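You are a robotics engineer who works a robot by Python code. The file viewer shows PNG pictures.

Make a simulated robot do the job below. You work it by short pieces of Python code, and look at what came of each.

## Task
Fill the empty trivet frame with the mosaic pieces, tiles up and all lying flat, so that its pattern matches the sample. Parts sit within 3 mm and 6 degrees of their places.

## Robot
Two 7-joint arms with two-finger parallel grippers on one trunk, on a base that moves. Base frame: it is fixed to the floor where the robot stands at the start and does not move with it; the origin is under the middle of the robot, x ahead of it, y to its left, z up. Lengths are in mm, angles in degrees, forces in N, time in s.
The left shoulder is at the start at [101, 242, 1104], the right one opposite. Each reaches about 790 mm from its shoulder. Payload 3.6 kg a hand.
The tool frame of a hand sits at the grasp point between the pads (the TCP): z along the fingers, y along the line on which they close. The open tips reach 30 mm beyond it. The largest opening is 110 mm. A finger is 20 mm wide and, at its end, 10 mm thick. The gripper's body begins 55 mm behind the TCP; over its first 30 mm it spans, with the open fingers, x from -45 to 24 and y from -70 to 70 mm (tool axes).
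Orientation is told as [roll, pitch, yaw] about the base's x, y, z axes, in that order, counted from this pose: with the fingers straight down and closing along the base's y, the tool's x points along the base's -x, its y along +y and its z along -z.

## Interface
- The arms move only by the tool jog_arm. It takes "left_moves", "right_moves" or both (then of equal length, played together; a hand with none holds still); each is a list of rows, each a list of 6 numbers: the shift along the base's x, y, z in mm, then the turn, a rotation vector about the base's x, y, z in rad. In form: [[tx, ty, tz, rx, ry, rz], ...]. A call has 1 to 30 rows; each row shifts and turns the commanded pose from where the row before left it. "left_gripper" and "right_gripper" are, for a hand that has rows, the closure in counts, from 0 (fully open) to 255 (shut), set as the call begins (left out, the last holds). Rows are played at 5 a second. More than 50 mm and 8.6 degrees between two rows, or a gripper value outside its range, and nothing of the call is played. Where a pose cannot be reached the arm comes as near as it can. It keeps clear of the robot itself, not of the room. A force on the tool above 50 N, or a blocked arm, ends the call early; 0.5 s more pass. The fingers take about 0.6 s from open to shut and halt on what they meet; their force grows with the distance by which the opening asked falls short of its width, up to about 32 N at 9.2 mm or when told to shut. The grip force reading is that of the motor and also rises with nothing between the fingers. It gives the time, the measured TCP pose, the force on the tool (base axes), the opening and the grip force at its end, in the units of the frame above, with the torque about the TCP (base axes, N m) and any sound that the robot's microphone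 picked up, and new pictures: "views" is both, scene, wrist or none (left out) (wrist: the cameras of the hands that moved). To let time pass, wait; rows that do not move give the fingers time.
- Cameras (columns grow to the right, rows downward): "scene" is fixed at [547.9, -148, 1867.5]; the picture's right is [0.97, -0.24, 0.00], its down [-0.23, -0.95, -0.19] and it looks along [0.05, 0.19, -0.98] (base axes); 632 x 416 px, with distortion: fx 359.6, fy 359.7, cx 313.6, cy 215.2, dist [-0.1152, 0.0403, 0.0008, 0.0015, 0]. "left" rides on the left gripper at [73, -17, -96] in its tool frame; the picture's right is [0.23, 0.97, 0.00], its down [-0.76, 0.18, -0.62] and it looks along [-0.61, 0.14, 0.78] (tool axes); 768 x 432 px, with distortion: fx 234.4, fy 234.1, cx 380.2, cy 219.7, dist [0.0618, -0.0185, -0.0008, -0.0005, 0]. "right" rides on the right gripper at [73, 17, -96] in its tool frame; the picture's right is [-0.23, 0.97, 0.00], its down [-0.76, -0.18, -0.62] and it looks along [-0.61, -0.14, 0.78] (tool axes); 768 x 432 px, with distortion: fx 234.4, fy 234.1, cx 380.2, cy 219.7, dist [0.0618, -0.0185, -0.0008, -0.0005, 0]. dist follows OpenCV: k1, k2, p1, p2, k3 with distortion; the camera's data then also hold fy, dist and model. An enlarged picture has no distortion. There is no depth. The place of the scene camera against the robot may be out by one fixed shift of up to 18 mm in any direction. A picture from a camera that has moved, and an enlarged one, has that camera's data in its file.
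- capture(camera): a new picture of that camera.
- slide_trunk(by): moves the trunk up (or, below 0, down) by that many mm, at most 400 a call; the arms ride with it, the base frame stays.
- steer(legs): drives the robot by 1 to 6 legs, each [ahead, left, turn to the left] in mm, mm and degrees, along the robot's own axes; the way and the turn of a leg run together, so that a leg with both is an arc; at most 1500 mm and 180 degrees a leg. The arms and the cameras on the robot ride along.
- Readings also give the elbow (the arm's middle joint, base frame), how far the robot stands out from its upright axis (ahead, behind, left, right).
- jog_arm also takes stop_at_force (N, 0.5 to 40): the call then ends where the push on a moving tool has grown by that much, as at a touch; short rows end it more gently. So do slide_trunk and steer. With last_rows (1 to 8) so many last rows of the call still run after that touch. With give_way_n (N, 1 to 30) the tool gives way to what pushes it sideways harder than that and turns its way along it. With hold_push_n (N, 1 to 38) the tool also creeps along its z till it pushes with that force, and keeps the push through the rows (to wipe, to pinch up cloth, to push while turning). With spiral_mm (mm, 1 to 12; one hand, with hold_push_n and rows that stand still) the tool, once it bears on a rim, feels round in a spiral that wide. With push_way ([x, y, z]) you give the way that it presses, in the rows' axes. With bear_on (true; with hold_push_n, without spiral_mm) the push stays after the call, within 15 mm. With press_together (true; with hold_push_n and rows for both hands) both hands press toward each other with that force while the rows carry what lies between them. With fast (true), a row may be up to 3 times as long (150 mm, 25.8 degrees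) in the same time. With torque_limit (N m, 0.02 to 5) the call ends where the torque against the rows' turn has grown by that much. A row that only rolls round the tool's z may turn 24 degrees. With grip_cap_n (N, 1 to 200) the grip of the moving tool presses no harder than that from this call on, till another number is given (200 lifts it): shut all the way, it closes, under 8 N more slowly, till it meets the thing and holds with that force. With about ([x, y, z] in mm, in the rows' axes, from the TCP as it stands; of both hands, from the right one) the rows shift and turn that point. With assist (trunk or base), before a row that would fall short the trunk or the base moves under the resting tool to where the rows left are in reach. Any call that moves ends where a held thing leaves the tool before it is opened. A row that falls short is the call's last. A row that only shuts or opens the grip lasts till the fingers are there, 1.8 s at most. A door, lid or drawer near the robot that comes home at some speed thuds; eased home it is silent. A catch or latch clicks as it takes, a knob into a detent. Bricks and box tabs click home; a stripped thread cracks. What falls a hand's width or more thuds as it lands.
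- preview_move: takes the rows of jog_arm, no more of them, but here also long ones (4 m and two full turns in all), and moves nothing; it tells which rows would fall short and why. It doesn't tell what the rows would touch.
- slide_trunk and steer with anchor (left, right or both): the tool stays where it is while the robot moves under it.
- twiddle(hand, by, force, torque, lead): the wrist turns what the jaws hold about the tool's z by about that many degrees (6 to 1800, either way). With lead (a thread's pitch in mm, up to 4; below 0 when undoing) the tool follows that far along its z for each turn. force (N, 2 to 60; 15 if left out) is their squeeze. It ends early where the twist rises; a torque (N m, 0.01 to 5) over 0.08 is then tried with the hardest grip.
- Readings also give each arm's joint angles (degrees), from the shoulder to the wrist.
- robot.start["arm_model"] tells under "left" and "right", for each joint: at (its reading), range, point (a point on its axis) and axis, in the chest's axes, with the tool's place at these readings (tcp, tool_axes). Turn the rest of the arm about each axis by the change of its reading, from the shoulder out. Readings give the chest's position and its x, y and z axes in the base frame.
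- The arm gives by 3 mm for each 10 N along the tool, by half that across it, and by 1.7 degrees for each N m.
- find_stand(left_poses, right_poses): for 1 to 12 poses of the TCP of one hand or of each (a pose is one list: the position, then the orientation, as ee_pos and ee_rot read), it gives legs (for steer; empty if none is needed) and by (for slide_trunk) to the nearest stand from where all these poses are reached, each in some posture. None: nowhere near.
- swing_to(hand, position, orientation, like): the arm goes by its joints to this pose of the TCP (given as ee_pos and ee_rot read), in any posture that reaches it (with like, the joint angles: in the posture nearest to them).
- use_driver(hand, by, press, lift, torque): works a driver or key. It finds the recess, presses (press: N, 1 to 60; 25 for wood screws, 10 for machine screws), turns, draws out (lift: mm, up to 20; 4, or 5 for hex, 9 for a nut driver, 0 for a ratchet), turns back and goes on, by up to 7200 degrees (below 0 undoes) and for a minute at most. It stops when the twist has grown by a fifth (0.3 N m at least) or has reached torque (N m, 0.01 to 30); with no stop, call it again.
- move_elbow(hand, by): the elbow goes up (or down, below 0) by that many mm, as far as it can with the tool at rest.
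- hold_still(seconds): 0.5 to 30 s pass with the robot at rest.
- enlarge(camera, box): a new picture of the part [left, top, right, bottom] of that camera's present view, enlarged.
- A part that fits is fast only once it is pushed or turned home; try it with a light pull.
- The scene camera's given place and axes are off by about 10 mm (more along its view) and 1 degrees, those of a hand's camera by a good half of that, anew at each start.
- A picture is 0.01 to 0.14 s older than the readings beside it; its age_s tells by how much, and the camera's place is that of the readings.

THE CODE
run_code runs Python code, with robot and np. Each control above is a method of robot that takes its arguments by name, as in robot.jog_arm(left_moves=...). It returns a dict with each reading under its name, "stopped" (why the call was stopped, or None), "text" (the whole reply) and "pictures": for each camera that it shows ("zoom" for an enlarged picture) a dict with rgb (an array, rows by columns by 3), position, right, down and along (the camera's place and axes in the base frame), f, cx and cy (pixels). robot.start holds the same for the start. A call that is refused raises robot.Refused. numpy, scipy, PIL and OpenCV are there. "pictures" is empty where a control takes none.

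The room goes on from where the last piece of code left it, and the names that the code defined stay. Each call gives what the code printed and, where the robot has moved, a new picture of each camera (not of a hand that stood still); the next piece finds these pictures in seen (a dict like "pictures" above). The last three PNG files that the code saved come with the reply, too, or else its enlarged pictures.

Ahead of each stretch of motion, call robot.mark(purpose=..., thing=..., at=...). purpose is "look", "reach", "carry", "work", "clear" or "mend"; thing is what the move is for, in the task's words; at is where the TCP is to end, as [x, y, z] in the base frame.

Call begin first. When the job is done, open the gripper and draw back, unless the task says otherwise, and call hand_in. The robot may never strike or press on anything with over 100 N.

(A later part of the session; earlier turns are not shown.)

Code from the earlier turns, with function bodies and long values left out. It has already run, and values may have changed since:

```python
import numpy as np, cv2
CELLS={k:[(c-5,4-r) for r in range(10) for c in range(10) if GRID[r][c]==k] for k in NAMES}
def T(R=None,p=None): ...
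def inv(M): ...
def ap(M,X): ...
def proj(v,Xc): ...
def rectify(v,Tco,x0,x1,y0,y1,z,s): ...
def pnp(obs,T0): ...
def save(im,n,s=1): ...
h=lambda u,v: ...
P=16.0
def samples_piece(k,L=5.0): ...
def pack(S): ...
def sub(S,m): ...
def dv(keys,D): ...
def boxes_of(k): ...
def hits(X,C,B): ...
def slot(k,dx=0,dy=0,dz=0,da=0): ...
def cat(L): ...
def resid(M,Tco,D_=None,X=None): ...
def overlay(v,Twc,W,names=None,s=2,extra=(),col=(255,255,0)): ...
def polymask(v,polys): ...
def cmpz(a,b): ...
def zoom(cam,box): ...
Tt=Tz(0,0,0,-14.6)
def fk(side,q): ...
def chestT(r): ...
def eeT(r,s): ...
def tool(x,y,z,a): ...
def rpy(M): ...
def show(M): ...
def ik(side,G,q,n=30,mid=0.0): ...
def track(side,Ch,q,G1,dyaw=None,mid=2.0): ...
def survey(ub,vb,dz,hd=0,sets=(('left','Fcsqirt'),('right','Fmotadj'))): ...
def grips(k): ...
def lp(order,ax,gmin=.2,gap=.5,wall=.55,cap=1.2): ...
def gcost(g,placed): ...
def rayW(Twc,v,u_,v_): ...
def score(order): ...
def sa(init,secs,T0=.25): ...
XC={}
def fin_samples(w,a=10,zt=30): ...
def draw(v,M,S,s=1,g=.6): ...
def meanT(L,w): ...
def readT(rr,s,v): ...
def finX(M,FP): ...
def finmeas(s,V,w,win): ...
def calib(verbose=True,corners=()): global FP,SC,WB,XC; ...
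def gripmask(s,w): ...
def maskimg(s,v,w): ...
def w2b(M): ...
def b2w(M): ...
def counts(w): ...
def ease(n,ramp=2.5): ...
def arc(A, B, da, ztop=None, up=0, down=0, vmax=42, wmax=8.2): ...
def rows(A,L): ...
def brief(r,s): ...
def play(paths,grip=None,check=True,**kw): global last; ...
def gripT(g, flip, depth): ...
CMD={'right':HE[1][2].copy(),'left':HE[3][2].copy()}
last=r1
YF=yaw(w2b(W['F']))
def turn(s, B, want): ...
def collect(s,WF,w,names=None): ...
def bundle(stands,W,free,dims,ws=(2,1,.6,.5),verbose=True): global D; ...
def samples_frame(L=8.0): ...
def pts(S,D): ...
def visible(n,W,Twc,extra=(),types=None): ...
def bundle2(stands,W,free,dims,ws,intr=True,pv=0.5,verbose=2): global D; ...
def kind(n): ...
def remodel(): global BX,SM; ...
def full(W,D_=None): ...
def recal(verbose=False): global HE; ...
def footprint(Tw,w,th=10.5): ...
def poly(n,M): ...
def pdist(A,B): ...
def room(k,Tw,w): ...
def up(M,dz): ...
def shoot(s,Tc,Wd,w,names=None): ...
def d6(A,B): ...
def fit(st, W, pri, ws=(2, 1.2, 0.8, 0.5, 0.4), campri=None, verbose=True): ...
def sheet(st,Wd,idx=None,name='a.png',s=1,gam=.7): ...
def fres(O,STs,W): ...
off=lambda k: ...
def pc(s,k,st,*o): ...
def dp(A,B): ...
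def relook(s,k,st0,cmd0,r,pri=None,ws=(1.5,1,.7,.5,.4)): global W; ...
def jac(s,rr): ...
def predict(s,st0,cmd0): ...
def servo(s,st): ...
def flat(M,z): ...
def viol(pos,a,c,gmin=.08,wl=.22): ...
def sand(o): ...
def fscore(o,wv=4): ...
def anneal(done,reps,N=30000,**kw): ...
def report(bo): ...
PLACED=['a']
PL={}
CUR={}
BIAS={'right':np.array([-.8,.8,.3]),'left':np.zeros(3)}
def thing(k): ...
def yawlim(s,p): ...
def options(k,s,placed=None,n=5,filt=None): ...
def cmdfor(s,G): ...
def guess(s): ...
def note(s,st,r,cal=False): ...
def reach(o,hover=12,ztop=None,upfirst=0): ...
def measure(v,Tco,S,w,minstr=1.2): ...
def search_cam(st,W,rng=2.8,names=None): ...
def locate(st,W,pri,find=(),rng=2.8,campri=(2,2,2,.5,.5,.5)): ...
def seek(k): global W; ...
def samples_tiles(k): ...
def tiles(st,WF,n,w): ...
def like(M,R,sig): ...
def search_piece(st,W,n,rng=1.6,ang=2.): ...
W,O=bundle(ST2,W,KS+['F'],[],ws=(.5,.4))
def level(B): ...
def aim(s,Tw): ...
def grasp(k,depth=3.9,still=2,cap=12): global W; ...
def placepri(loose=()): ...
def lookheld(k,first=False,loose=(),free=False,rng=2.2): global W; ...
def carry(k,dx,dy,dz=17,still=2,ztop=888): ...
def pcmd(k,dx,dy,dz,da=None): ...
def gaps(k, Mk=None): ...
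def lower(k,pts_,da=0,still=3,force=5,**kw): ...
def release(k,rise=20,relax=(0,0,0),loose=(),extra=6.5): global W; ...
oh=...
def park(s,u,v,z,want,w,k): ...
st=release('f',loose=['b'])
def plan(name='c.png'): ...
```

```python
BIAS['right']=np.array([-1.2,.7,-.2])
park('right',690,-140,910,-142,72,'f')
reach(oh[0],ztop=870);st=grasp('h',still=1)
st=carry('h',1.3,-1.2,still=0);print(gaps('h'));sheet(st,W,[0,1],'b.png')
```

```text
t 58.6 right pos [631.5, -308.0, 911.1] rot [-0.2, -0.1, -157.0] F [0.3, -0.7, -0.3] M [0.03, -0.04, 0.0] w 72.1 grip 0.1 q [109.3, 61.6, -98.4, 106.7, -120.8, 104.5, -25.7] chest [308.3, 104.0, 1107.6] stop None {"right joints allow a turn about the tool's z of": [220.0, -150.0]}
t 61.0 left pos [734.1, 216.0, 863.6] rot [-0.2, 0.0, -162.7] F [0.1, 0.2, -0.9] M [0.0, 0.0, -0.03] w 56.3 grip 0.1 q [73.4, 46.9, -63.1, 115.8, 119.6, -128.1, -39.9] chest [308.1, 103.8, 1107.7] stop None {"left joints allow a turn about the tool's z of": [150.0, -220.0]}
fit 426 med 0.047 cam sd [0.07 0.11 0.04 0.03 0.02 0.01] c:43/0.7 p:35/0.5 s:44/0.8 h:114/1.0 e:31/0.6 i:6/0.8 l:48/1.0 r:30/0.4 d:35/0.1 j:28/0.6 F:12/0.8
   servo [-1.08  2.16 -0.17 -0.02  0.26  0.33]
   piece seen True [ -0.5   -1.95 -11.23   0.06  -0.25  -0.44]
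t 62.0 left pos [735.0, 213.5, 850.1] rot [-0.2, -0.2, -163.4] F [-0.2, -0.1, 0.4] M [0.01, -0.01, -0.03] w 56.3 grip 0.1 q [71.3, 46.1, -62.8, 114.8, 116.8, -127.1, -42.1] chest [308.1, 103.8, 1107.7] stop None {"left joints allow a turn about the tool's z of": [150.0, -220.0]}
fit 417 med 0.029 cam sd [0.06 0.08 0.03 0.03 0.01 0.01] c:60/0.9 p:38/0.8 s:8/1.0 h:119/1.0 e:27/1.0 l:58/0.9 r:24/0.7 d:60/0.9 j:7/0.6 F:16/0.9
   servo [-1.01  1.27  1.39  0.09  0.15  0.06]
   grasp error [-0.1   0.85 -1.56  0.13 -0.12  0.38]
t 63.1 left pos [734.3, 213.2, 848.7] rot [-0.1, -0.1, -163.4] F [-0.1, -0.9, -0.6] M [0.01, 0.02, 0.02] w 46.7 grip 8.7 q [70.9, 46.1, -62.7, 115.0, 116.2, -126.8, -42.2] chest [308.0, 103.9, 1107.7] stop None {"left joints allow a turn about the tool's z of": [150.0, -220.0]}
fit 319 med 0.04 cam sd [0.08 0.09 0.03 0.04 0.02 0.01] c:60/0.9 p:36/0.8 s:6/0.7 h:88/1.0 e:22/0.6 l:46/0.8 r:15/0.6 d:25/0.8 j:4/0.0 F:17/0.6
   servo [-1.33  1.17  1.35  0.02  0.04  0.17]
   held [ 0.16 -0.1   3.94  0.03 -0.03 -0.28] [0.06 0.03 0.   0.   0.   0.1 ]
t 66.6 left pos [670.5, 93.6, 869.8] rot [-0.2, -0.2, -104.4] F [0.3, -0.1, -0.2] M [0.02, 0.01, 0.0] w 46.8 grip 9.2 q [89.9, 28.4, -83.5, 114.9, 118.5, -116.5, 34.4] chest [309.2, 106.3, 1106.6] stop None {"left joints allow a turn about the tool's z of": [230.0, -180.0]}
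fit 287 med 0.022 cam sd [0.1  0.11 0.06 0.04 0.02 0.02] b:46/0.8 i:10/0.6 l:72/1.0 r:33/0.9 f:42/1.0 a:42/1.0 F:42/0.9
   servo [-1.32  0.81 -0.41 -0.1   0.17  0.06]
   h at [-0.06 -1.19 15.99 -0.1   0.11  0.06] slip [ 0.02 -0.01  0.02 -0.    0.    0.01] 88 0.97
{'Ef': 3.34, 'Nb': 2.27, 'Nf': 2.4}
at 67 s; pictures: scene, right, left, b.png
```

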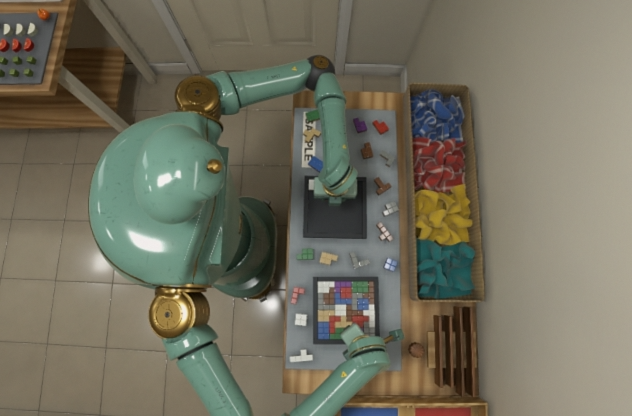

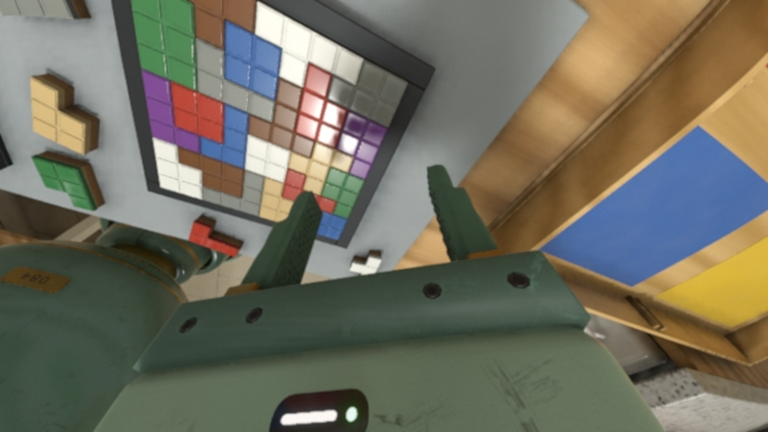

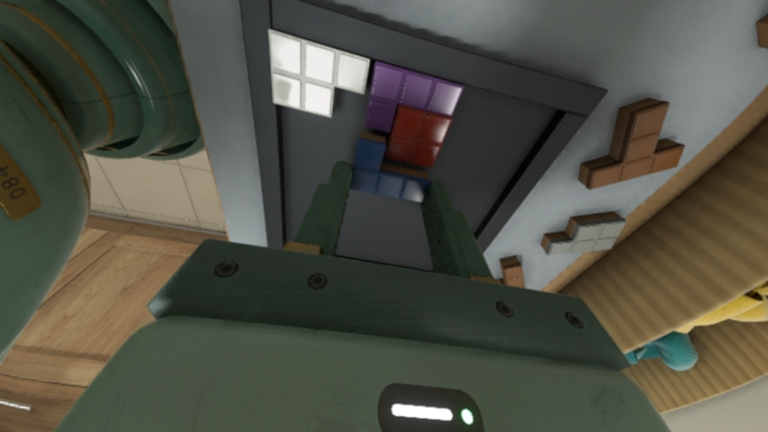

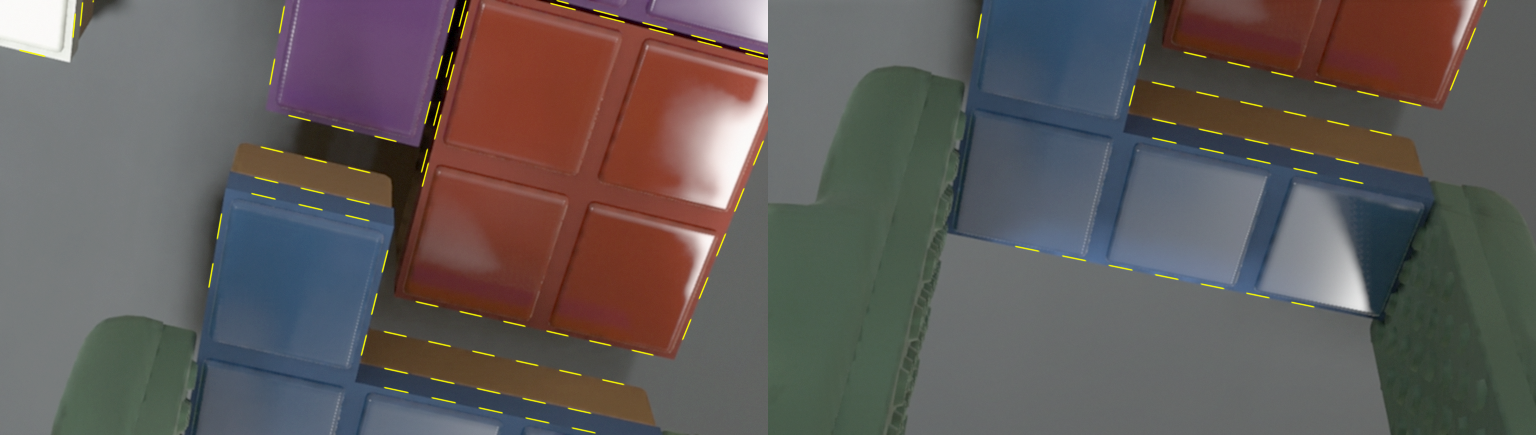

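```python
lib=r'''
def locate(st,W,pri,find=(),rng=2.8,campri=(2,2,2,.5,.5,.5)):
    W=dict(W);sk=set(st.get('skip',()))|{'S'};T0=st['T'].copy();C=[]
    for mode in(0,1):
        st['T']=T0.copy();st['skip']=sk
        if mode==0:search_cam(st,W,rng);fit(st,W,{},ws=(1.3,),campri=list(campri),verbose=False)
        else:fit(st,W,{},ws=(rng+.4,2,1.4),campri=list(campri),verbose=False);search_cam(st,W,1.12)
        st['skip']=sk|set(find);_,info=fit(st,W,{},ws=(.9,.7,.5),campri=list(campri),verbose=False)
        C.append((sum(np.exp(-.5*(i['r']/.07)**2).sum() for i in info.values()),mode,st['T']))
    st['T']=max(C)[2];st['skip']=sk
    for n in find:W[n]=search_piece(st,W,n,*( (3.2,2.5) if n in WIDE else ()))
    return fit(st,W,pri,ws=(.5,.4),campri=list(campri))
WIDE=set()
'''
open('lib14.py','w').write(lib); exec(lib)
st=lower('h',[(.8,-1.1,13),(1.4,-1.0,9),(1.9,-.2,4.5),(2.2,1.0,1.5),(2.2,1.25,-.3)],da=None,still=2,force=6,loose=['f'])
save(st['views'][0]['rgb'],'a.png')
```

```text
t 68.2 left pos [673.9, 95.6, 853.3] rot [-0.2, -0.1, -104.4] F [0.1, -0.5, -0.3] M [0.02, 0.0, -0.01] w 46.8 grip 9.7 q [87.5, 28.6, -83.7, 114.0, 115.5, -115.6, 32.6] chest [309.1, 106.3, 1106.6] stop None {'left_mean force': [-0.06, -0.14, -0.31], 'right_mean force': [-0.5, -0.23, 0.25], "left joints allow a turn about the tool's z of": [230.0, -150.0]}
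fit 285 med 0.02 cam sd [0.12 0.11 0.06 0.04 0.03 0.02] b:49/0.9 l:69/1.0 r:31/0.9 f:56/0.9 a:44/1.0 F:36/1.0
   servo [-0.91  0.3   0.07 -0.08  0.12  0.07]
   h at [ 2.74  0.88  0.22 -0.08  0.07  0.07] slip [ 0.04 -0.05  0.01 -0.01  0.   -0.01] 49 1.0
      f [ 2.74  0.72 -0.    0.    0.    0.09]
   miss [ 0.54 -0.37  0.52] {'Ef': 0.53, 'Nb': 0.23, 'Nf': 0.33}
at 68 s; pictures: scene, left, a.png
```

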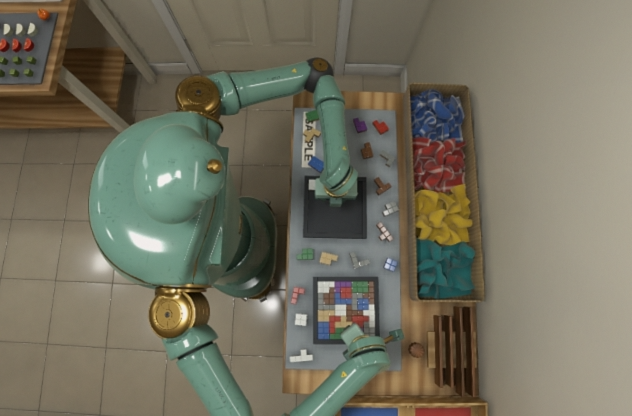

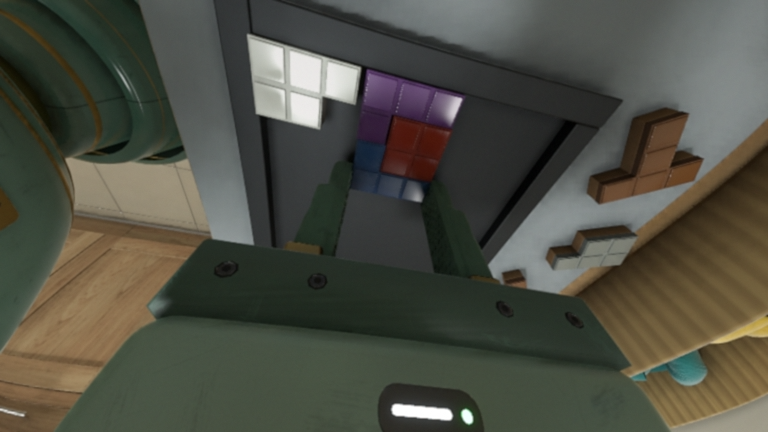

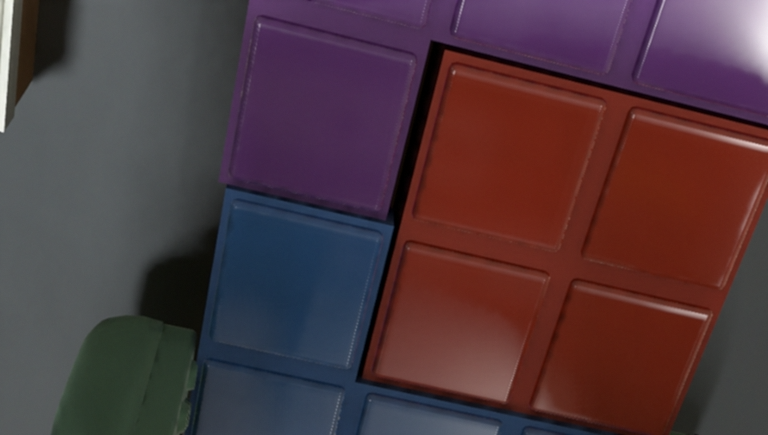

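```python
st=release('h',loose=['f'],rise=16)
BIAS['left']=np.array([-1.0,.9,.0])
oe=options('e','left',n=2);reach(oe[0],ztop=878);st=grasp('e',depth=3.5,still=1)
st=carry('e',.75,-1.2,still=0);print(gaps('e'));sheet(st,W,[0,1],'b.png')
```

```text
t 69.9 left pos [672.3, 97.7, 869.4] rot [-0.2, -0.1, -104.4] F [-0.4, -0.9, -0.3] M [0.01, -0.01, 0.03] w 54.3 grip 0.1 q [89.1, 28.7, -82.6, 114.4, 118.6, -117.3, 34.0] chest [307.7, 105.9, 1108.1] stop None {"left joints allow a turn about the tool's z of": [230.0, -150.0]}
fit 377 med 0.02 cam sd [0.11 0.11 0.05 0.04 0.03 0.02] b:49/0.9 h:67/1.0 i:13/0.6 l:68/1.0 r:32/0.8 f:64/0.8 a:43/1.0 F:41/1.0
   servo [-0.95  0.79  0.36 -0.07  0.19  0.07]
  laid h [ 2.72  1.23 -0.    0.    0.    0.23] flatness [ 0.03  0.02 -0.09  0.3  -0.11  0.04] {'Ef': 0.6, 'Nb': -0.11, 'Nf': -0.08}
      f [ 2.76  0.73 -0.    0.    0.    0.13]
e left limits [-260.   84.] [-301.   43.]
  0 cost 1.09 ax 0 c [-1.6  0.2] w 32 ov 20 drop True sym 0 pick -75 place -90 room (10.2, 'i')
  1 cost 2.40 ax 1 c [1.4 3.2] w 48 ov 13 drop True sym 0 pick -165 place -180 room (24.8, 'i')
t 72.0 left pos [811.8, 221.4, 865.1] rot [-0.1, -0.1, -90.2] F [0.1, -0.7, -0.3] M [0.0, 0.01, 0.03] w 38.7 grip 0.1 q [85.7, 44.8, -74.2, 97.3, 117.1, -116.4, 13.6] chest [309.9, 105.7, 1106.8] stop None {"left joints allow a turn about the tool's z of": [210.0, -170.0]}
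fit 209 med 0.029 cam sd [0.17 0.16 0.1  0.06 0.04 0.02] s:41/1.0 u:10/1.0 q:41/1.0 e:99/1.0 a:11/1.0 F:7/0.0
   servo [-0.32  1.93  1.69  0.01  0.02 -0.01]
   piece seen True [  1.1    0.65 -13.69   0.02   0.01  -0.02]
t 72.9 left pos [810.7, 220.8, 848.3] rot [-0.1, 0.0, -90.2] F [0.7, 0.4, 0.4] M [0.0, 0.03, -0.01] w 38.7 grip 0.0 q [83.4, 44.4, -74.2, 97.0, 114.0, -114.3, 12.4] chest [309.9, 105.6, 1106.8] stop None {"left joints allow a turn about the tool's z of": [200.0, -170.0]}
fit 203 med 0.027 cam sd [0.16 0.16 0.08 0.07 0.04 0.02] s:47/1.0 u:9/1.0 q:43/1.0 e:103/1.0 F:1/0.0
   servo [-1.38  1.36  0.83  0.04 -0.01 -0.04]
   grasp error [-0.58 -1.05  0.86 -0.01  0.04 -0.01]
t 74.4 left pos [809.7, 219.3, 848.6] rot [-0.1, 0.2, -90.1] F [-0.6, 0.1, 0.1] M [-0.02, 0.01, 0.0] w 31.0 grip 9.9 q [83.5, 44.3, -74.2, 96.8, 114.3, -114.4, 12.5] chest [309.9, 105.7, 1106.8] stop None {"left joints allow a turn about the tool's z of": [200.0, -170.0]}
fit 178 med 0.027 cam sd [0.16 0.17 0.09 0.08 0.04 0.02] s:47/1.0 u:9/1.0 q:43/1.0 e:78/1.0 F:1/0.0
   servo [-1.3   1.    0.5   0.07  0.15 -0.04]
   held [-0.61 -0.03  3.83  0.15  0.07  0.09] [0.09 0.05 0.   0.   0.   0.16]
t 77.0 left pos [634.4, 118.1, 870.6] rot [-0.4, 0.1, -104.8] F [0.3, -0.5, -0.4] M [0.0, 0.0, -0.01] w 31.0 grip 9.5 q [89.8, 31.8, -84.4, 124.4, 119.5, -117.3, 40.8] chest [309.8, 105.6, 1106.9] stop None {"left joints allow a turn about the tool's z of": [240.0, -140.0]}
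fit 302 med 0.023 cam sd [0.09 0.12 0.09 0.04 0.03 0.02] s:3/1.0 b:50/0.8 h:20/1.0 l:71/1.0 r:34/0.9 f:25/1.0 a:60/1.0 F:39/1.0
   servo [-1.38  0.64  0.88  0.35  0.22  0.12]
   e at [ 0.35 -1.4  17.88  0.21  0.16  0.12] slip [ 0.   -0.02 -0.    0.    0.    0.02] 80 0.92
{'Wa': 1.33, 'Eb': 2.12, 'Eh': 2.8, 'Na': 2.48}
at 77 s; pictures: scene, left, b.png
```

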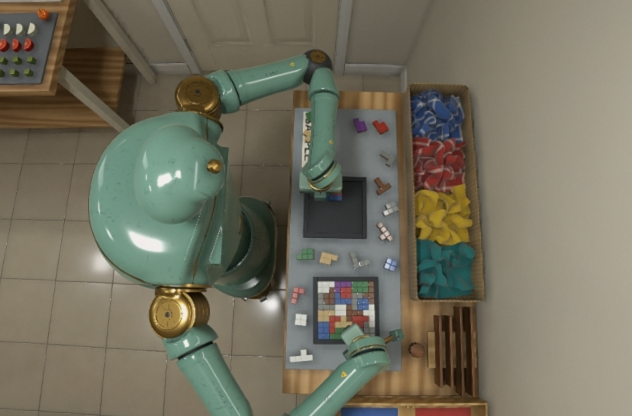

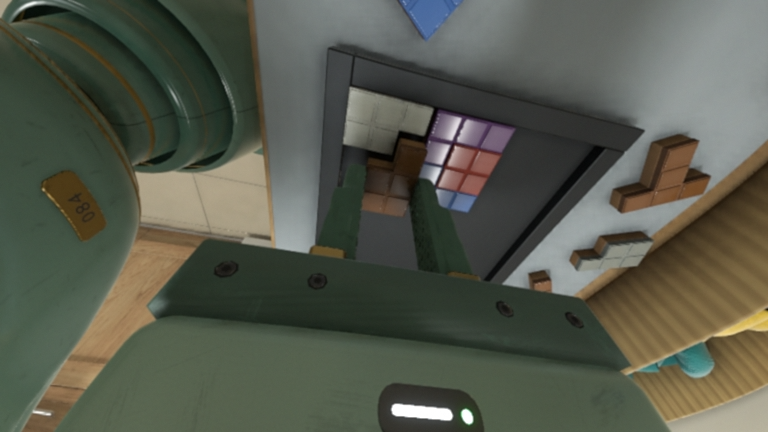

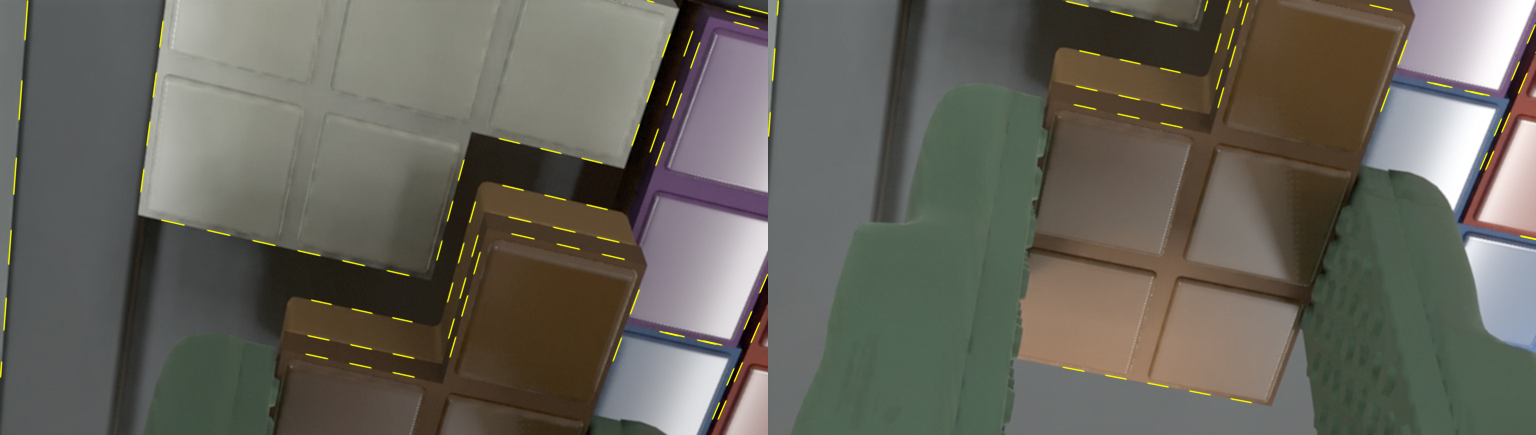

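```python
st=lower('e',[(.9,-1.2,15),(.9,-1.1,11.5),(1.2,0,8),(1.4,.8,5.8),(1.4,.8,4.5)],da=None,still=1,force=4,loose=['b','h'])
save(st['views'][1]['rgb'],'a.png')
```

```text
t 78.8 left pos [636.4, 120.3, 857.8] rot [-0.1, 0.2, -104.8] F [0.4, 0.6, 1.6] M [-0.01, -0.07, -0.02] w 31.0 grip 9.6 q [87.6, 32.3, -84.7, 124.2, 116.4, -116.6, 39.6] chest [309.8, 105.6, 1106.9] stop None {"left joints allow a turn about the tool's z of": [230.0, -140.0]}
fit 270 med 0.027 cam sd [0.11 0.12 0.1  0.04 0.03 0.02] s:4/1.0 b:43/1.0 h:6/1.0 l:71/1.0 r:33/0.9 f:18/1.0 a:60/1.0 F:35/1.0
   servo [-0.96  0.99  1.15  0.18 -0.09  0.15]
   e at [ 1.94  1.19  4.81  0.12 -0.19  0.15] slip [ 0.03 -0.04 -0.    0.01  0.    0.04] 47 0.87
      b [ 1.98  0.61 -0.    0.    0.   -0.03]
      h [ 2.76  1.24 -0.    0.    0.    0.29]
   miss [0.54 0.39 0.31] {'Wa': 2.9, 'Eb': 0.56, 'Eh': 1.24, 'Na': -0.09}
at 79 s; pictures: scene, left, a.png
```

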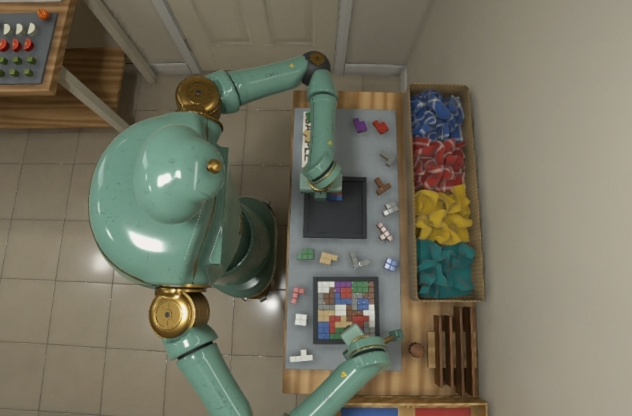

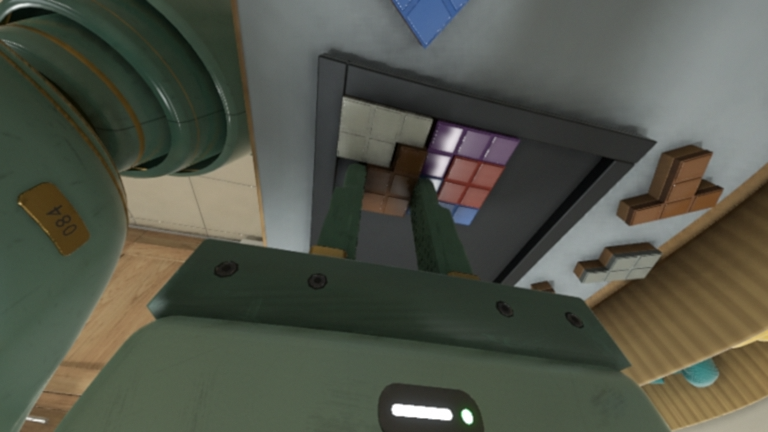

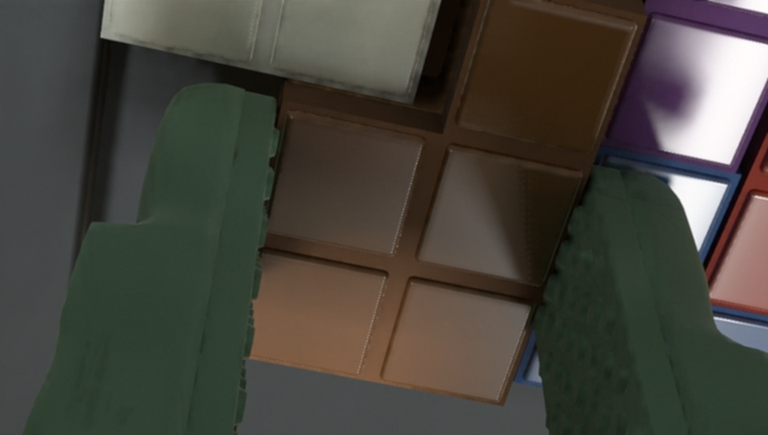

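```python
WIDE={'e'}
st=release('e',rise=14);sheet(st,W,[0,1],'b.png');print(last['text'].split('\n')[-3:])
og=options('g','left',n=3)
```

```text
t 80.5 left pos [638.1, 120.7, 872.3] rot [-0.1, 0.2, -104.9] F [-0.9, -0.1, 0.5] M [0.05, -0.01, 0.02] w 37.8 grip 0.2 q [90.1, 32.4, -84.5, 124.6, 119.2, -116.9, 40.2] chest [309.8, 105.5, 1106.9] stop None {"left joints allow a turn about the tool's z of": [240.0, -170.0]}
fit 400 med 0.024 cam sd [0.09 0.12 0.09 0.04 0.03 0.02] s:4/1.0 b:71/0.7 h:31/0.9 e:67/0.9 l:71/1.0 r:34/0.9 f:25/1.0 a:61/1.0 F:36/1.0
   servo [-0.09  1.09  1.3   0.17 -0.08  0.15]
  laid e [ 1.86  1.21 -0.    0.    0.    0.09] flatness [ 0.04 -0.04 -0.11  0.05 -0.06  0.03] {'Wa': 2.83, 'Eb': 0.63, 'Eh': 1.22, 'Na': -0.09}
['stands out: [594.0, 299.0, 446.0, 571.0]', 'chest position: [309.8, 105.5, 1106.9]', 'chest axes: [[0.9421, -0.2454, -0.2284], [0.2521, 0.9677, 0.0002], [0.2209, -0.0577, 0.9736]]']
g left limits [-283.   61.] [-307.   37.]
  0 cost 0.69 ax 0 c [  6.4 -13.6] w 48 ov 14 drop False sym 0 pick -71 place -90 room (12.1, 'S')
  1 cost 1.05 ax 0 c [  6.4 -13.6] w 48 ov 14 drop False sym 0 pick -251 place -270 room (12.1, 'S')
  2 cost 3.10 ax 0 c [-9.6 11.4] w 16 ov 20 drop True sym 0 pick -71 place -90 room (23.0, 'n')
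at 81 s; pictures: scene, left, b.png
```

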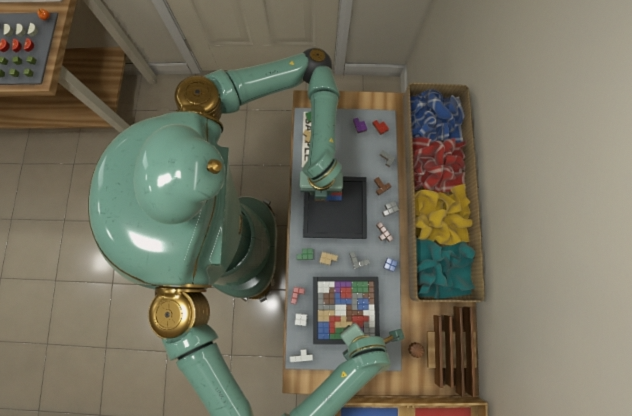

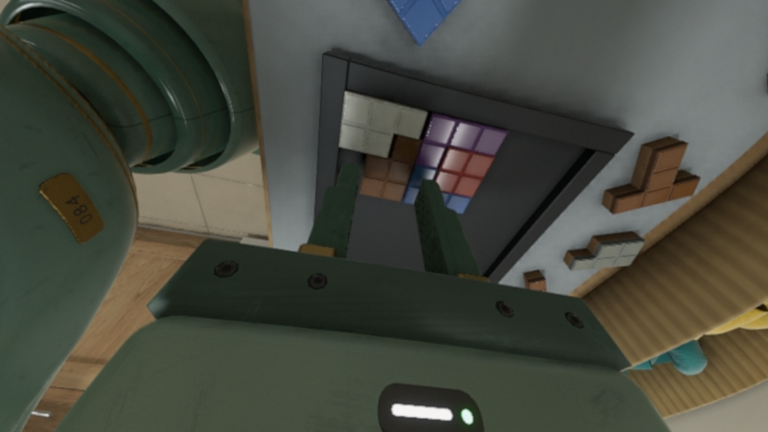

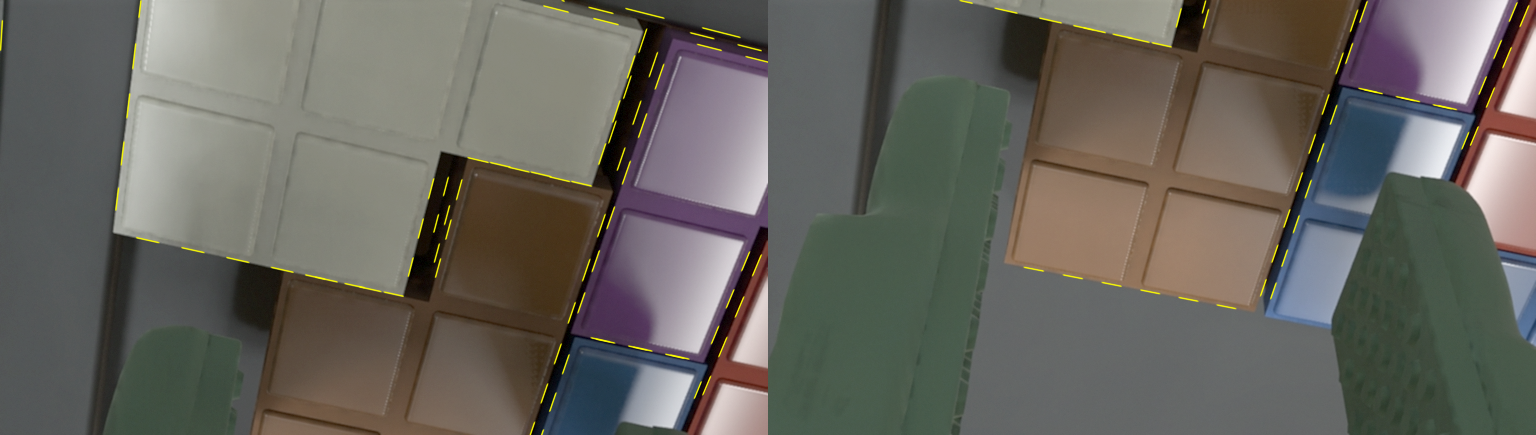

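```python
WIDE=set();BIAS['left']=np.array([-1.0,1.0,.7])
reach(og[0],ztop=880);st=grasp('g',depth=3.4,still=1)
st=carry('g',.8,-1.2,still=0);print(gaps('g'));sheet(st,W,[0,1],'b.png')
```

```text
t 82.9 left pos [705.1, -114.4, 863.4] rot [-0.2, 0.0, -86.1] F [0.4, -0.2, 0.3] M [-0.02, -0.02, 0.01] w 55.8 grip 0.1 q [92.6, -12.0, -83.6, 58.8, 113.5, -112.0, 35.1] chest [309.8, 105.4, 1106.8] stop None {"left joints allow a turn about the tool's z of": [210.0, -160.0]}
fit 357 med 0.049 cam sd [0.06 0.12 0.06 0.04 0.01 0.01] d:51/0.9 n:49/1.0 g:106/1.0 j:9/0.0 o:55/0.9 F:2/1.0
   servo [-1.28  1.21  0.01  0.13  0.24  0.16]
   piece seen True [  0.22  -0.24 -11.31   0.23   0.14  -0.24]
t 84.1 left pos [705.1, -115.5, 848.9] rot [-0.3, -0.1, -86.6] F [0.1, 0.7, -1.0] M [-0.03, -0.03, 0.0] w 55.8 grip 0.1 q [90.9, -12.3, -84.0, 57.8, 111.4, -110.6, 33.3] chest [309.8, 105.5, 1106.8] stop None {"left joints allow a turn about the tool's z of": [210.0, -160.0]}
fit 325 med 0.037 cam sd [0.06 0.11 0.05 0.05 0.02 0.01] r:2/0.0 d:52/1.0 n:49/0.9 g:111/1.0 j:8/0.4 o:44/0.7 F:1/0.0
   servo [-1.48  1.11  0.45 -0.13  0.18 -0.08]
   grasp error [ 0.03 -0.13 -0.44  0.19 -0.11  0.23]
t 85.7 left pos [705.0, -115.2, 849.3] rot [-0.2, -0.1, -86.5] F [-0.6, 0.2, 2.6] M [0.03, 0.09, -0.01] w 47.2 grip 9.8 q [91.0, -12.2, -84.0, 58.0, 111.4, -110.6, 33.4] chest [309.7, 105.6, 1106.8] stop None {'left_mean force': [0.04, -0.09, 1.02], 'right_mean force': [0.15, -0.04, -0.04], "left joints allow a turn about the tool's z of": [210.0, -160.0]}
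fit 307 med 0.036 cam sd [0.06 0.12 0.05 0.05 0.01 0.01] r:3/1.0 d:51/0.9 n:49/1.0 g:96/1.0 j:9/0.7 o:44/0.7 F:1/1.0
   servo [-1.68  1.34  0.87 -0.12  0.05 -0.09]
   held [-0.04 -0.08  2.55  0.06 -0.11  0.02] [0.05 0.04 0.   0.   0.   0.09]
t 88.2 left pos [620.3, 87.9, 872.8] rot [0.1, 0.0, -104.7] F [-0.1, 1.0, -0.1] M [0.02, -0.03, 0.02] w 47.2 grip 9.5 q [91.0, 25.7, -86.0, 122.4, 118.9, -116.2, 44.6] chest [308.6, 106.4, 1108.4] stop None {"left joints allow a turn about the tool's z of": [240.0, -140.0]}
fit 319 med 0.029 cam sd [0.08 0.12 0.09 0.03 0.02 0.02] b:32/1.0 h:38/0.9 e:40/1.0 l:67/0.9 r:34/0.8 d:23/0.9 f:18/0.8 a:27/1.0 F:40/1.0
   servo [-0.29  0.64  1.76  0.   -0.03  0.1 ]
   g at [ 1.62 -1.29 18.08  0.12 -0.09  0.1 ] slip [-0.   -0.04 -0.    0.   -0.    0.01] 96 0.98
{'W#': 2.28, 'Ee': 0.77, 'Na': 2.48, 'Ne': 3.04}
at 88 s; pictures: scene, left, b.png
```

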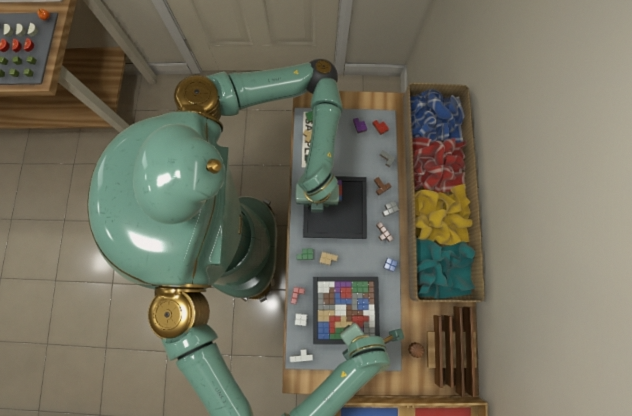

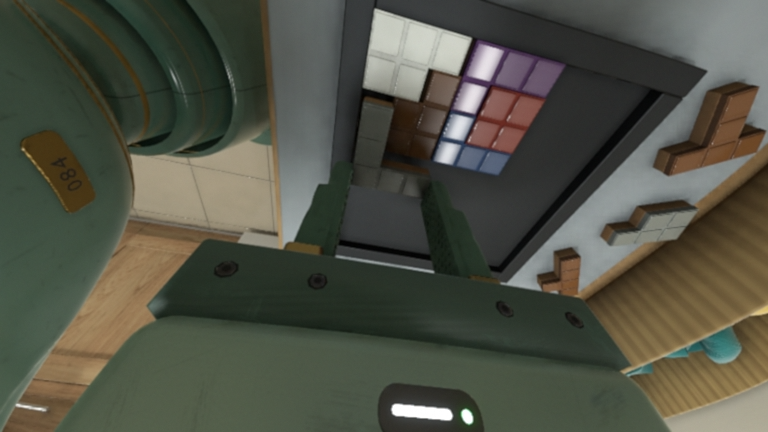

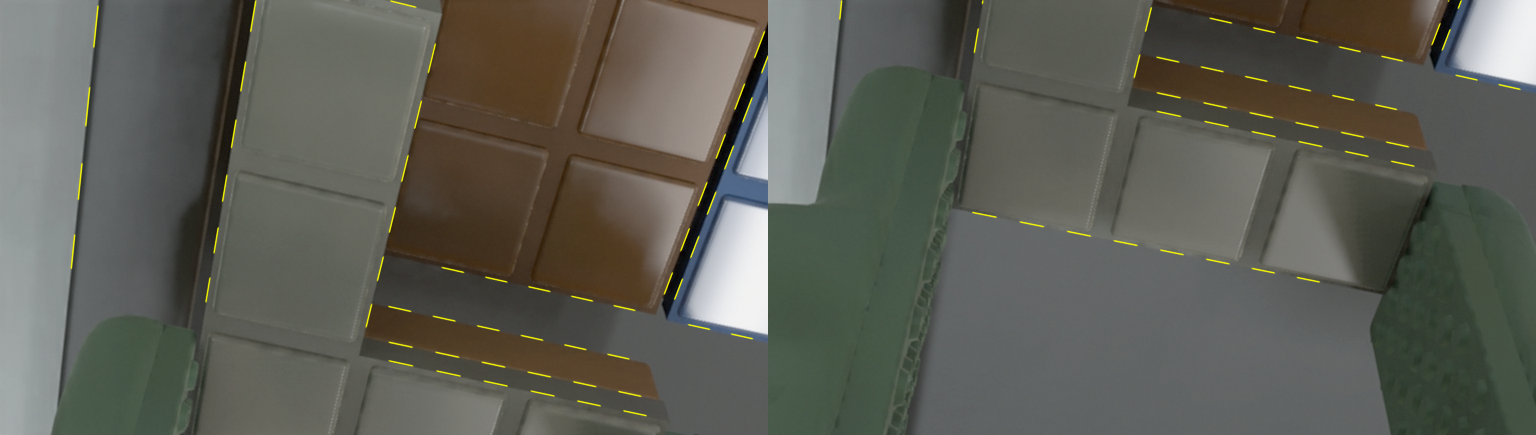

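```python
st=lower('g',[(.7,-1.2,15),(.7,-1.1,11.5),(.6,-.7,7.5),(-.3,.4,4),(-.7,1.0,1.5),(-.7,1.0,-.3)],da=None,still=1,force=5,loose=['e'])
save(st['views'][0]['rgb'],'a.png')
```

```text
t 90.4 left pos [618.4, 91.2, 854.8] rot [0.2, 0.1, -104.9] F [1.5, -1.0, -0.7] M [0.0, -0.06, 0.01] w 47.2 grip 9.2 q [87.8, 26.1, -86.1, 123.0, 115.6, -116.9, 44.5] chest [309.7, 106.7, 1106.3] stop stopped in row 7 (left hand): the force on the tool changed by as much as was asked; the commanded pose now lies on the row's line, as far along as the tool got {"left joints allow a turn about the tool's z of": [240.0, -140.0], 'stopped in row 7 (left hand)': "the force on the tool changed by as much as was asked; the commanded pose now lies on the row's line, as far along as the tool got"}
STOPPED t: 90.4
left_ee_pos: [618.4, 91.2, 854.8]
left_ee_rot: [0.2, 0.1, -104.9]
left_ft_force: [1.5, -1.0, -0.7]
left_moment: [0.0, -0.06, 0.01]
left_gripper_width: 47.2
left_finger_force: 9.2
left_joint angles: [87.8, 26.1, -86.1, 123.0, 115.6, -116.9, 44.5]
left_elbow: [692.0, 372.5, 1027.6]
right_ee_pos: [631.1, -308.6, 910.6]
right_ee_rot: [-0.2, -0.2, -156.9]
right_ft_force: [0.6, 0.7, -0.9]
right_moment: [0.0, -0.03, 0.02]
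right_gripper_width: 72.1
right_finger_force: 0.0
right_joint angles: [109.6, 61.6, -98.3, 107.0, -120.9, 104.9, -25.6]
right_elbow: [369.4, -427.1, 1120.3]
left joints allow a turn about the tool's z of: [240.0, -140.0]
trunk travel left (down, up): [-220.0, 543.0]
robot x, y, heading: [227.3, 128.8, -14.5]
stands out: [593.0, 299.0, 411.0, 571.0]
chest position: [309.7, 106.7, 1106.3]
chest axes: [[0.942, -0.2453, -0.2291], [0.2521, 0.9677, 0.0001], [0.2217, -0.0578, 0.9734]]
stopped in row 7 (left hand): the force on the tool changed by as much as was asked; the commanded pose now lies on the row's line, as far along as the tool got
Traceback (most recent call last):
  File "code56", line 3, in <module>
    save(st['views'][0]['rgb'],'a.png')
         ~~^^^^^^^^^
TypeError: 'NoneType' object is not subscriptable
at 90 s; pictures: scene, left
```

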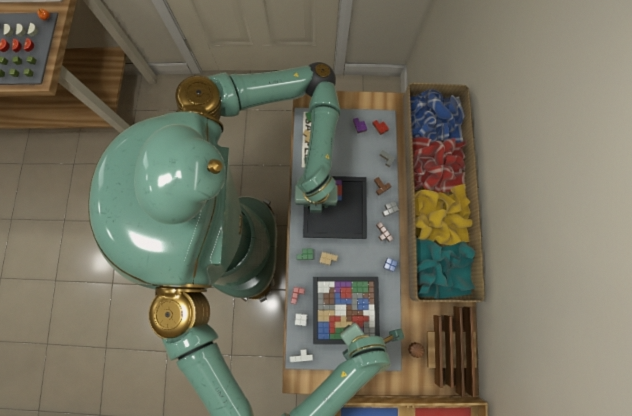

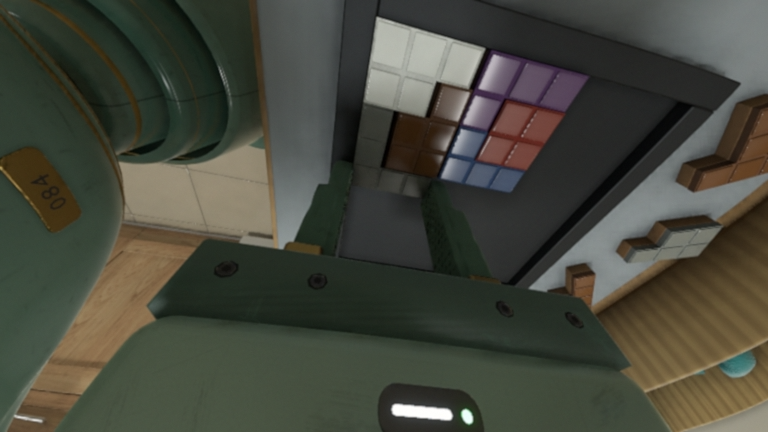

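```python
def afterstop(k,**kw):
    s=PL[k]['s'];e0=dp(w2b(CUR[s][0]['T']@inv(XC[s])),CUR[s][1])
    A=meanT([eeT(last,s),chestT(last)@fk(s,last[s+'_joint angles'])[0]],[1,1]);CMD[s]=T(CMD[s][:3,:3],A[:3,3]-e0[:3])
    st=lookheld(k,rng=2.8,**kw);CMD[s]=T(CMD[s][:3,:3],w2b(st['T']@inv(XC[s]))[:3,3]-BIAS[s]);CUR[s]=(st,CMD[s]);return st
def lower(k,pts_,da=None,still=1,force=5,**kw):
    s=PL[k]['s'];L=[pcmd(k,*p,da) for p in pts_];r=play({s:L+[L[-1]]*still},**({'stop_at_force':force} if force else {}))
    st=afterstop(k,**kw) if r['stopped'] else lookheld(k,**kw);print('   miss',off(k)[:3]-pts_[-1],gaps(k));sheet(st,W,[0,1],'a.png');return st
def brief(r,s): return f"t {r['t']} {s} pos {r[s+'_ee_pos']} rot {r[s+'_ee_rot']} F {r.get(s+'_mean force',r[s+'_ft_force'])} w {r[s+'_gripper_width']} grip {r[s+'_finger_force']} chest {r['chest position']} stop {r['stopped']} "+str({k:r[k] for k in r if k not in robot.start and 'mean force' not in k and 'joints allow' not in k and 'stopped' not in k} or '')
st=afterstop('g',loose=['e']);print(gaps('g'));sheet(st,W,[0,1],'a.png')
```

```text
fit 334 med 0.024 cam sd [0.08 0.12 0.08 0.04 0.03 0.02] b:32/1.0 h:34/1.0 e:81/0.9 l:52/0.7 r:34/0.7 d:8/0.8 f:26/0.9 a:29/1.0 F:38/1.0
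   servo [ 0.    0.42  1.13 -0.01 -0.33 -0.2 ]
   g at [-0.66  1.34  0.08  0.18 -0.38 -0.2 ] slip [ 0.03 -0.05  0.    0.   -0.   -0.01] 58 1.0
      e [ 1.83  1.26 -0.    0.    0.    0.06]
{'W#': 0.0, 'Ee': 2.88, 'Na': -0.19, 'Ne': 0.4}
at 90 s; pictures: a.png
```

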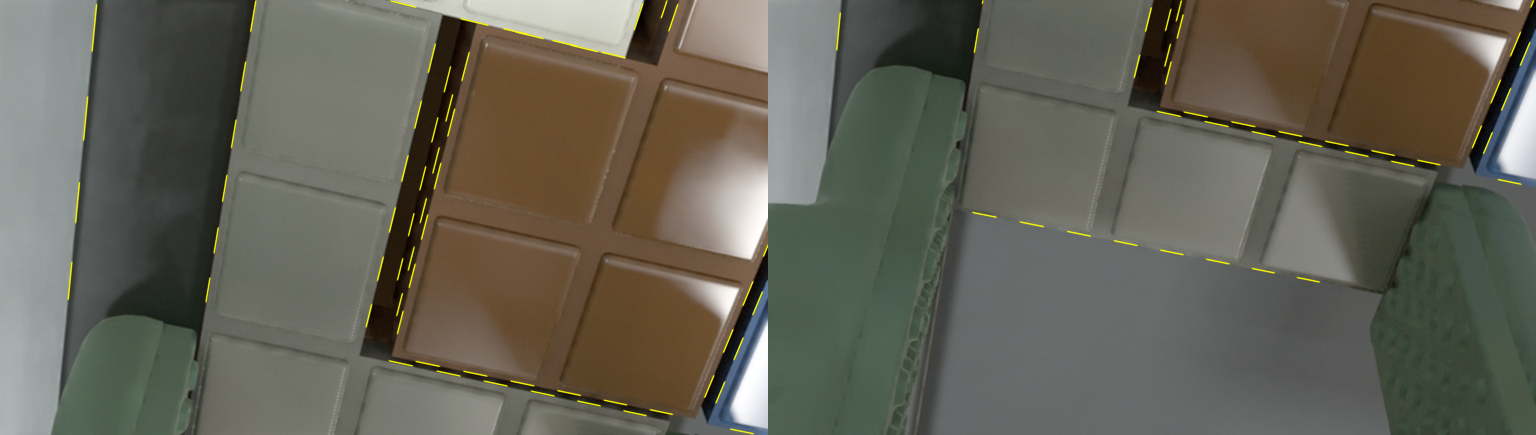

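```python
st=release('g',rise=16)
BIAS['left']=np.array([-.7,.9,.8])
oc=options('c','left',n=4)
reach(oc[0],ztop=880);st=grasp('c',depth=3.6,still=1)
st=carry('c',4.6,-1.4,still=0);print(gaps('c'));sheet(st,W,[0,1],'b.png')
```

```text
t 92.0 left pos [618.2, 91.5, 870.8] rot [0.2, 0.1, -104.9] F [0.1, 0.5, 0.2] w 54.2 grip 0.1 chest [309.5, 106.8, 1106.4] stop None 
fit 437 med 0.023 cam sd [0.07 0.11 0.08 0.03 0.02 0.02] b:33/1.0 h:37/1.0 e:77/0.8 l:67/0.8 r:34/0.9 d:22/0.9 g:74/1.0 f:26/0.8 a:29/1.0 F:38/1.0
   servo [-1.27  0.85  0.97 -0.01 -0.36 -0.2 ]
  laid g [-0.55  1.32 -0.    0.    0.   -0.1 ] flatness [ 0.01  0.02 -0.04  0.32 -0.02  0.04] {'W#': 0.14, 'Ee': 2.81, 'Na': -0.14, 'Ne': 0.4}
c left limits [-251.   93.] [-284.   60.]
  0 cost 0.22 ax 1 c [0. 0.] w 32 ov 20 drop False sym 0 pick -160 place -180 room (12.2, 'p')
  1 cost 0.32 ax 1 c [0. 0.] w 32 ov 20 drop False sym 0 pick 19 place 0 room (12.2, 'p')
  2 cost 0.58 ax 1 c [0. 0.] w 32 ov 20 drop False sym 180 pick -160 place 0 room (12.2, 'p')
  3 cost 0.77 ax 1 c [0. 0.] w 32 ov 20 drop False sym 180 pick 19 place -180 room (12.2, 'p')
t 94.9 left pos [677.9, 378.8, 863.6] rot [0.5, -0.1, -175.6] F [1.1, 0.0, 0.1] w 39.2 grip 0.0 chest [309.7, 106.9, 1105.8] stop None 
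fit 238 med 0.035 cam sd [0.14 0.28 0.19 0.08 0.04 0.03] c:72/1.0 p:13/0.8 s:56/0.8 b:27/0.8 h:18/0.7 e:8/1.0 g:1/0.0 f:20/0.8 a:11/0.5 F:12/0.6
   servo [-1.15  2.28  2.34  0.02  0.37 -0.17]
   piece seen True [ -0.47  -1.21 -13.53   0.05  -0.37   0.14]
t 95.8 left pos [681.0, 377.4, 846.9] rot [0.4, -0.1, -175.6] F [-0.8, 0.0, -0.3] w 39.2 grip 0.0 chest [309.8, 106.9, 1105.8] stop None 
fit 216 med 0.036 cam sd [0.11 0.31 0.19 0.1  0.03 0.02] c:75/1.0 p:7/0.6 s:40/0.9 b:27/0.5 h:27/1.0 e:1/1.0 g:1/0.0 f:24/0.8 a:6/0.3 F:8/0.2
   servo [-0.73  1.35  1.68 -0.24  0.03 -0.13]
   grasp error [ 0.75  0.61  0.65 -0.24 -0.05 -0.02]
t 97.6 left pos [680.5, 377.4, 848.6] rot [0.3, 0.0, -175.6] F [-0.4, -0.6, 2.0] w 30.8 grip 9.3 chest [309.6, 106.8, 1105.8] stop None 
fit 202 med 0.037 cam sd [0.12 0.3  0.2  0.1  0.03 0.02] c:56/1.0 p:12/0.5 s:40/0.9 b:27/0.6 h:27/0.9 e:1/0.0 g:1/0.0 f:24/0.9 a:6/0.3 F:8/0.2
   servo [-0.63  1.14  1.75 -0.1   0.   -0.15]
   held [ 0.92 -0.23  3.53 -0.1  -0.01 -0.06] [0.12 0.1  0.   0.   0.   0.13]
t 100.5 left pos [733.8, 120.8, 870.4] rot [0.3, 0.2, 165.2] F [0.1, -0.9, -0.7] w 30.8 grip 9.8 chest [309.6, 106.8, 1106.2] stop None 
fit 415 med 0.079 cam sd [0.08 0.09 0.06 0.03 0.02 0.01] b:13/1.0 u:20/0.7 h:12/1.0 l:9/0.2 r:6/1.0 d:53/0.7 n:37/0.7 f:21/0.8 F:48/0.6
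   servo [ 0.9  -0.21  2.07 -0.18  0.05 -0.29]
   c at [ 6.43 -2.12 18.26 -0.08 -0.01 -0.29] slip [-0.03 -0.    0.01  0.    0.01  0.04] 61 0.95
{'Wb': 4.97, 'Wf': 4.05, 'N#': 2.72}
at 101 s; pictures: scene, left, b.png
```

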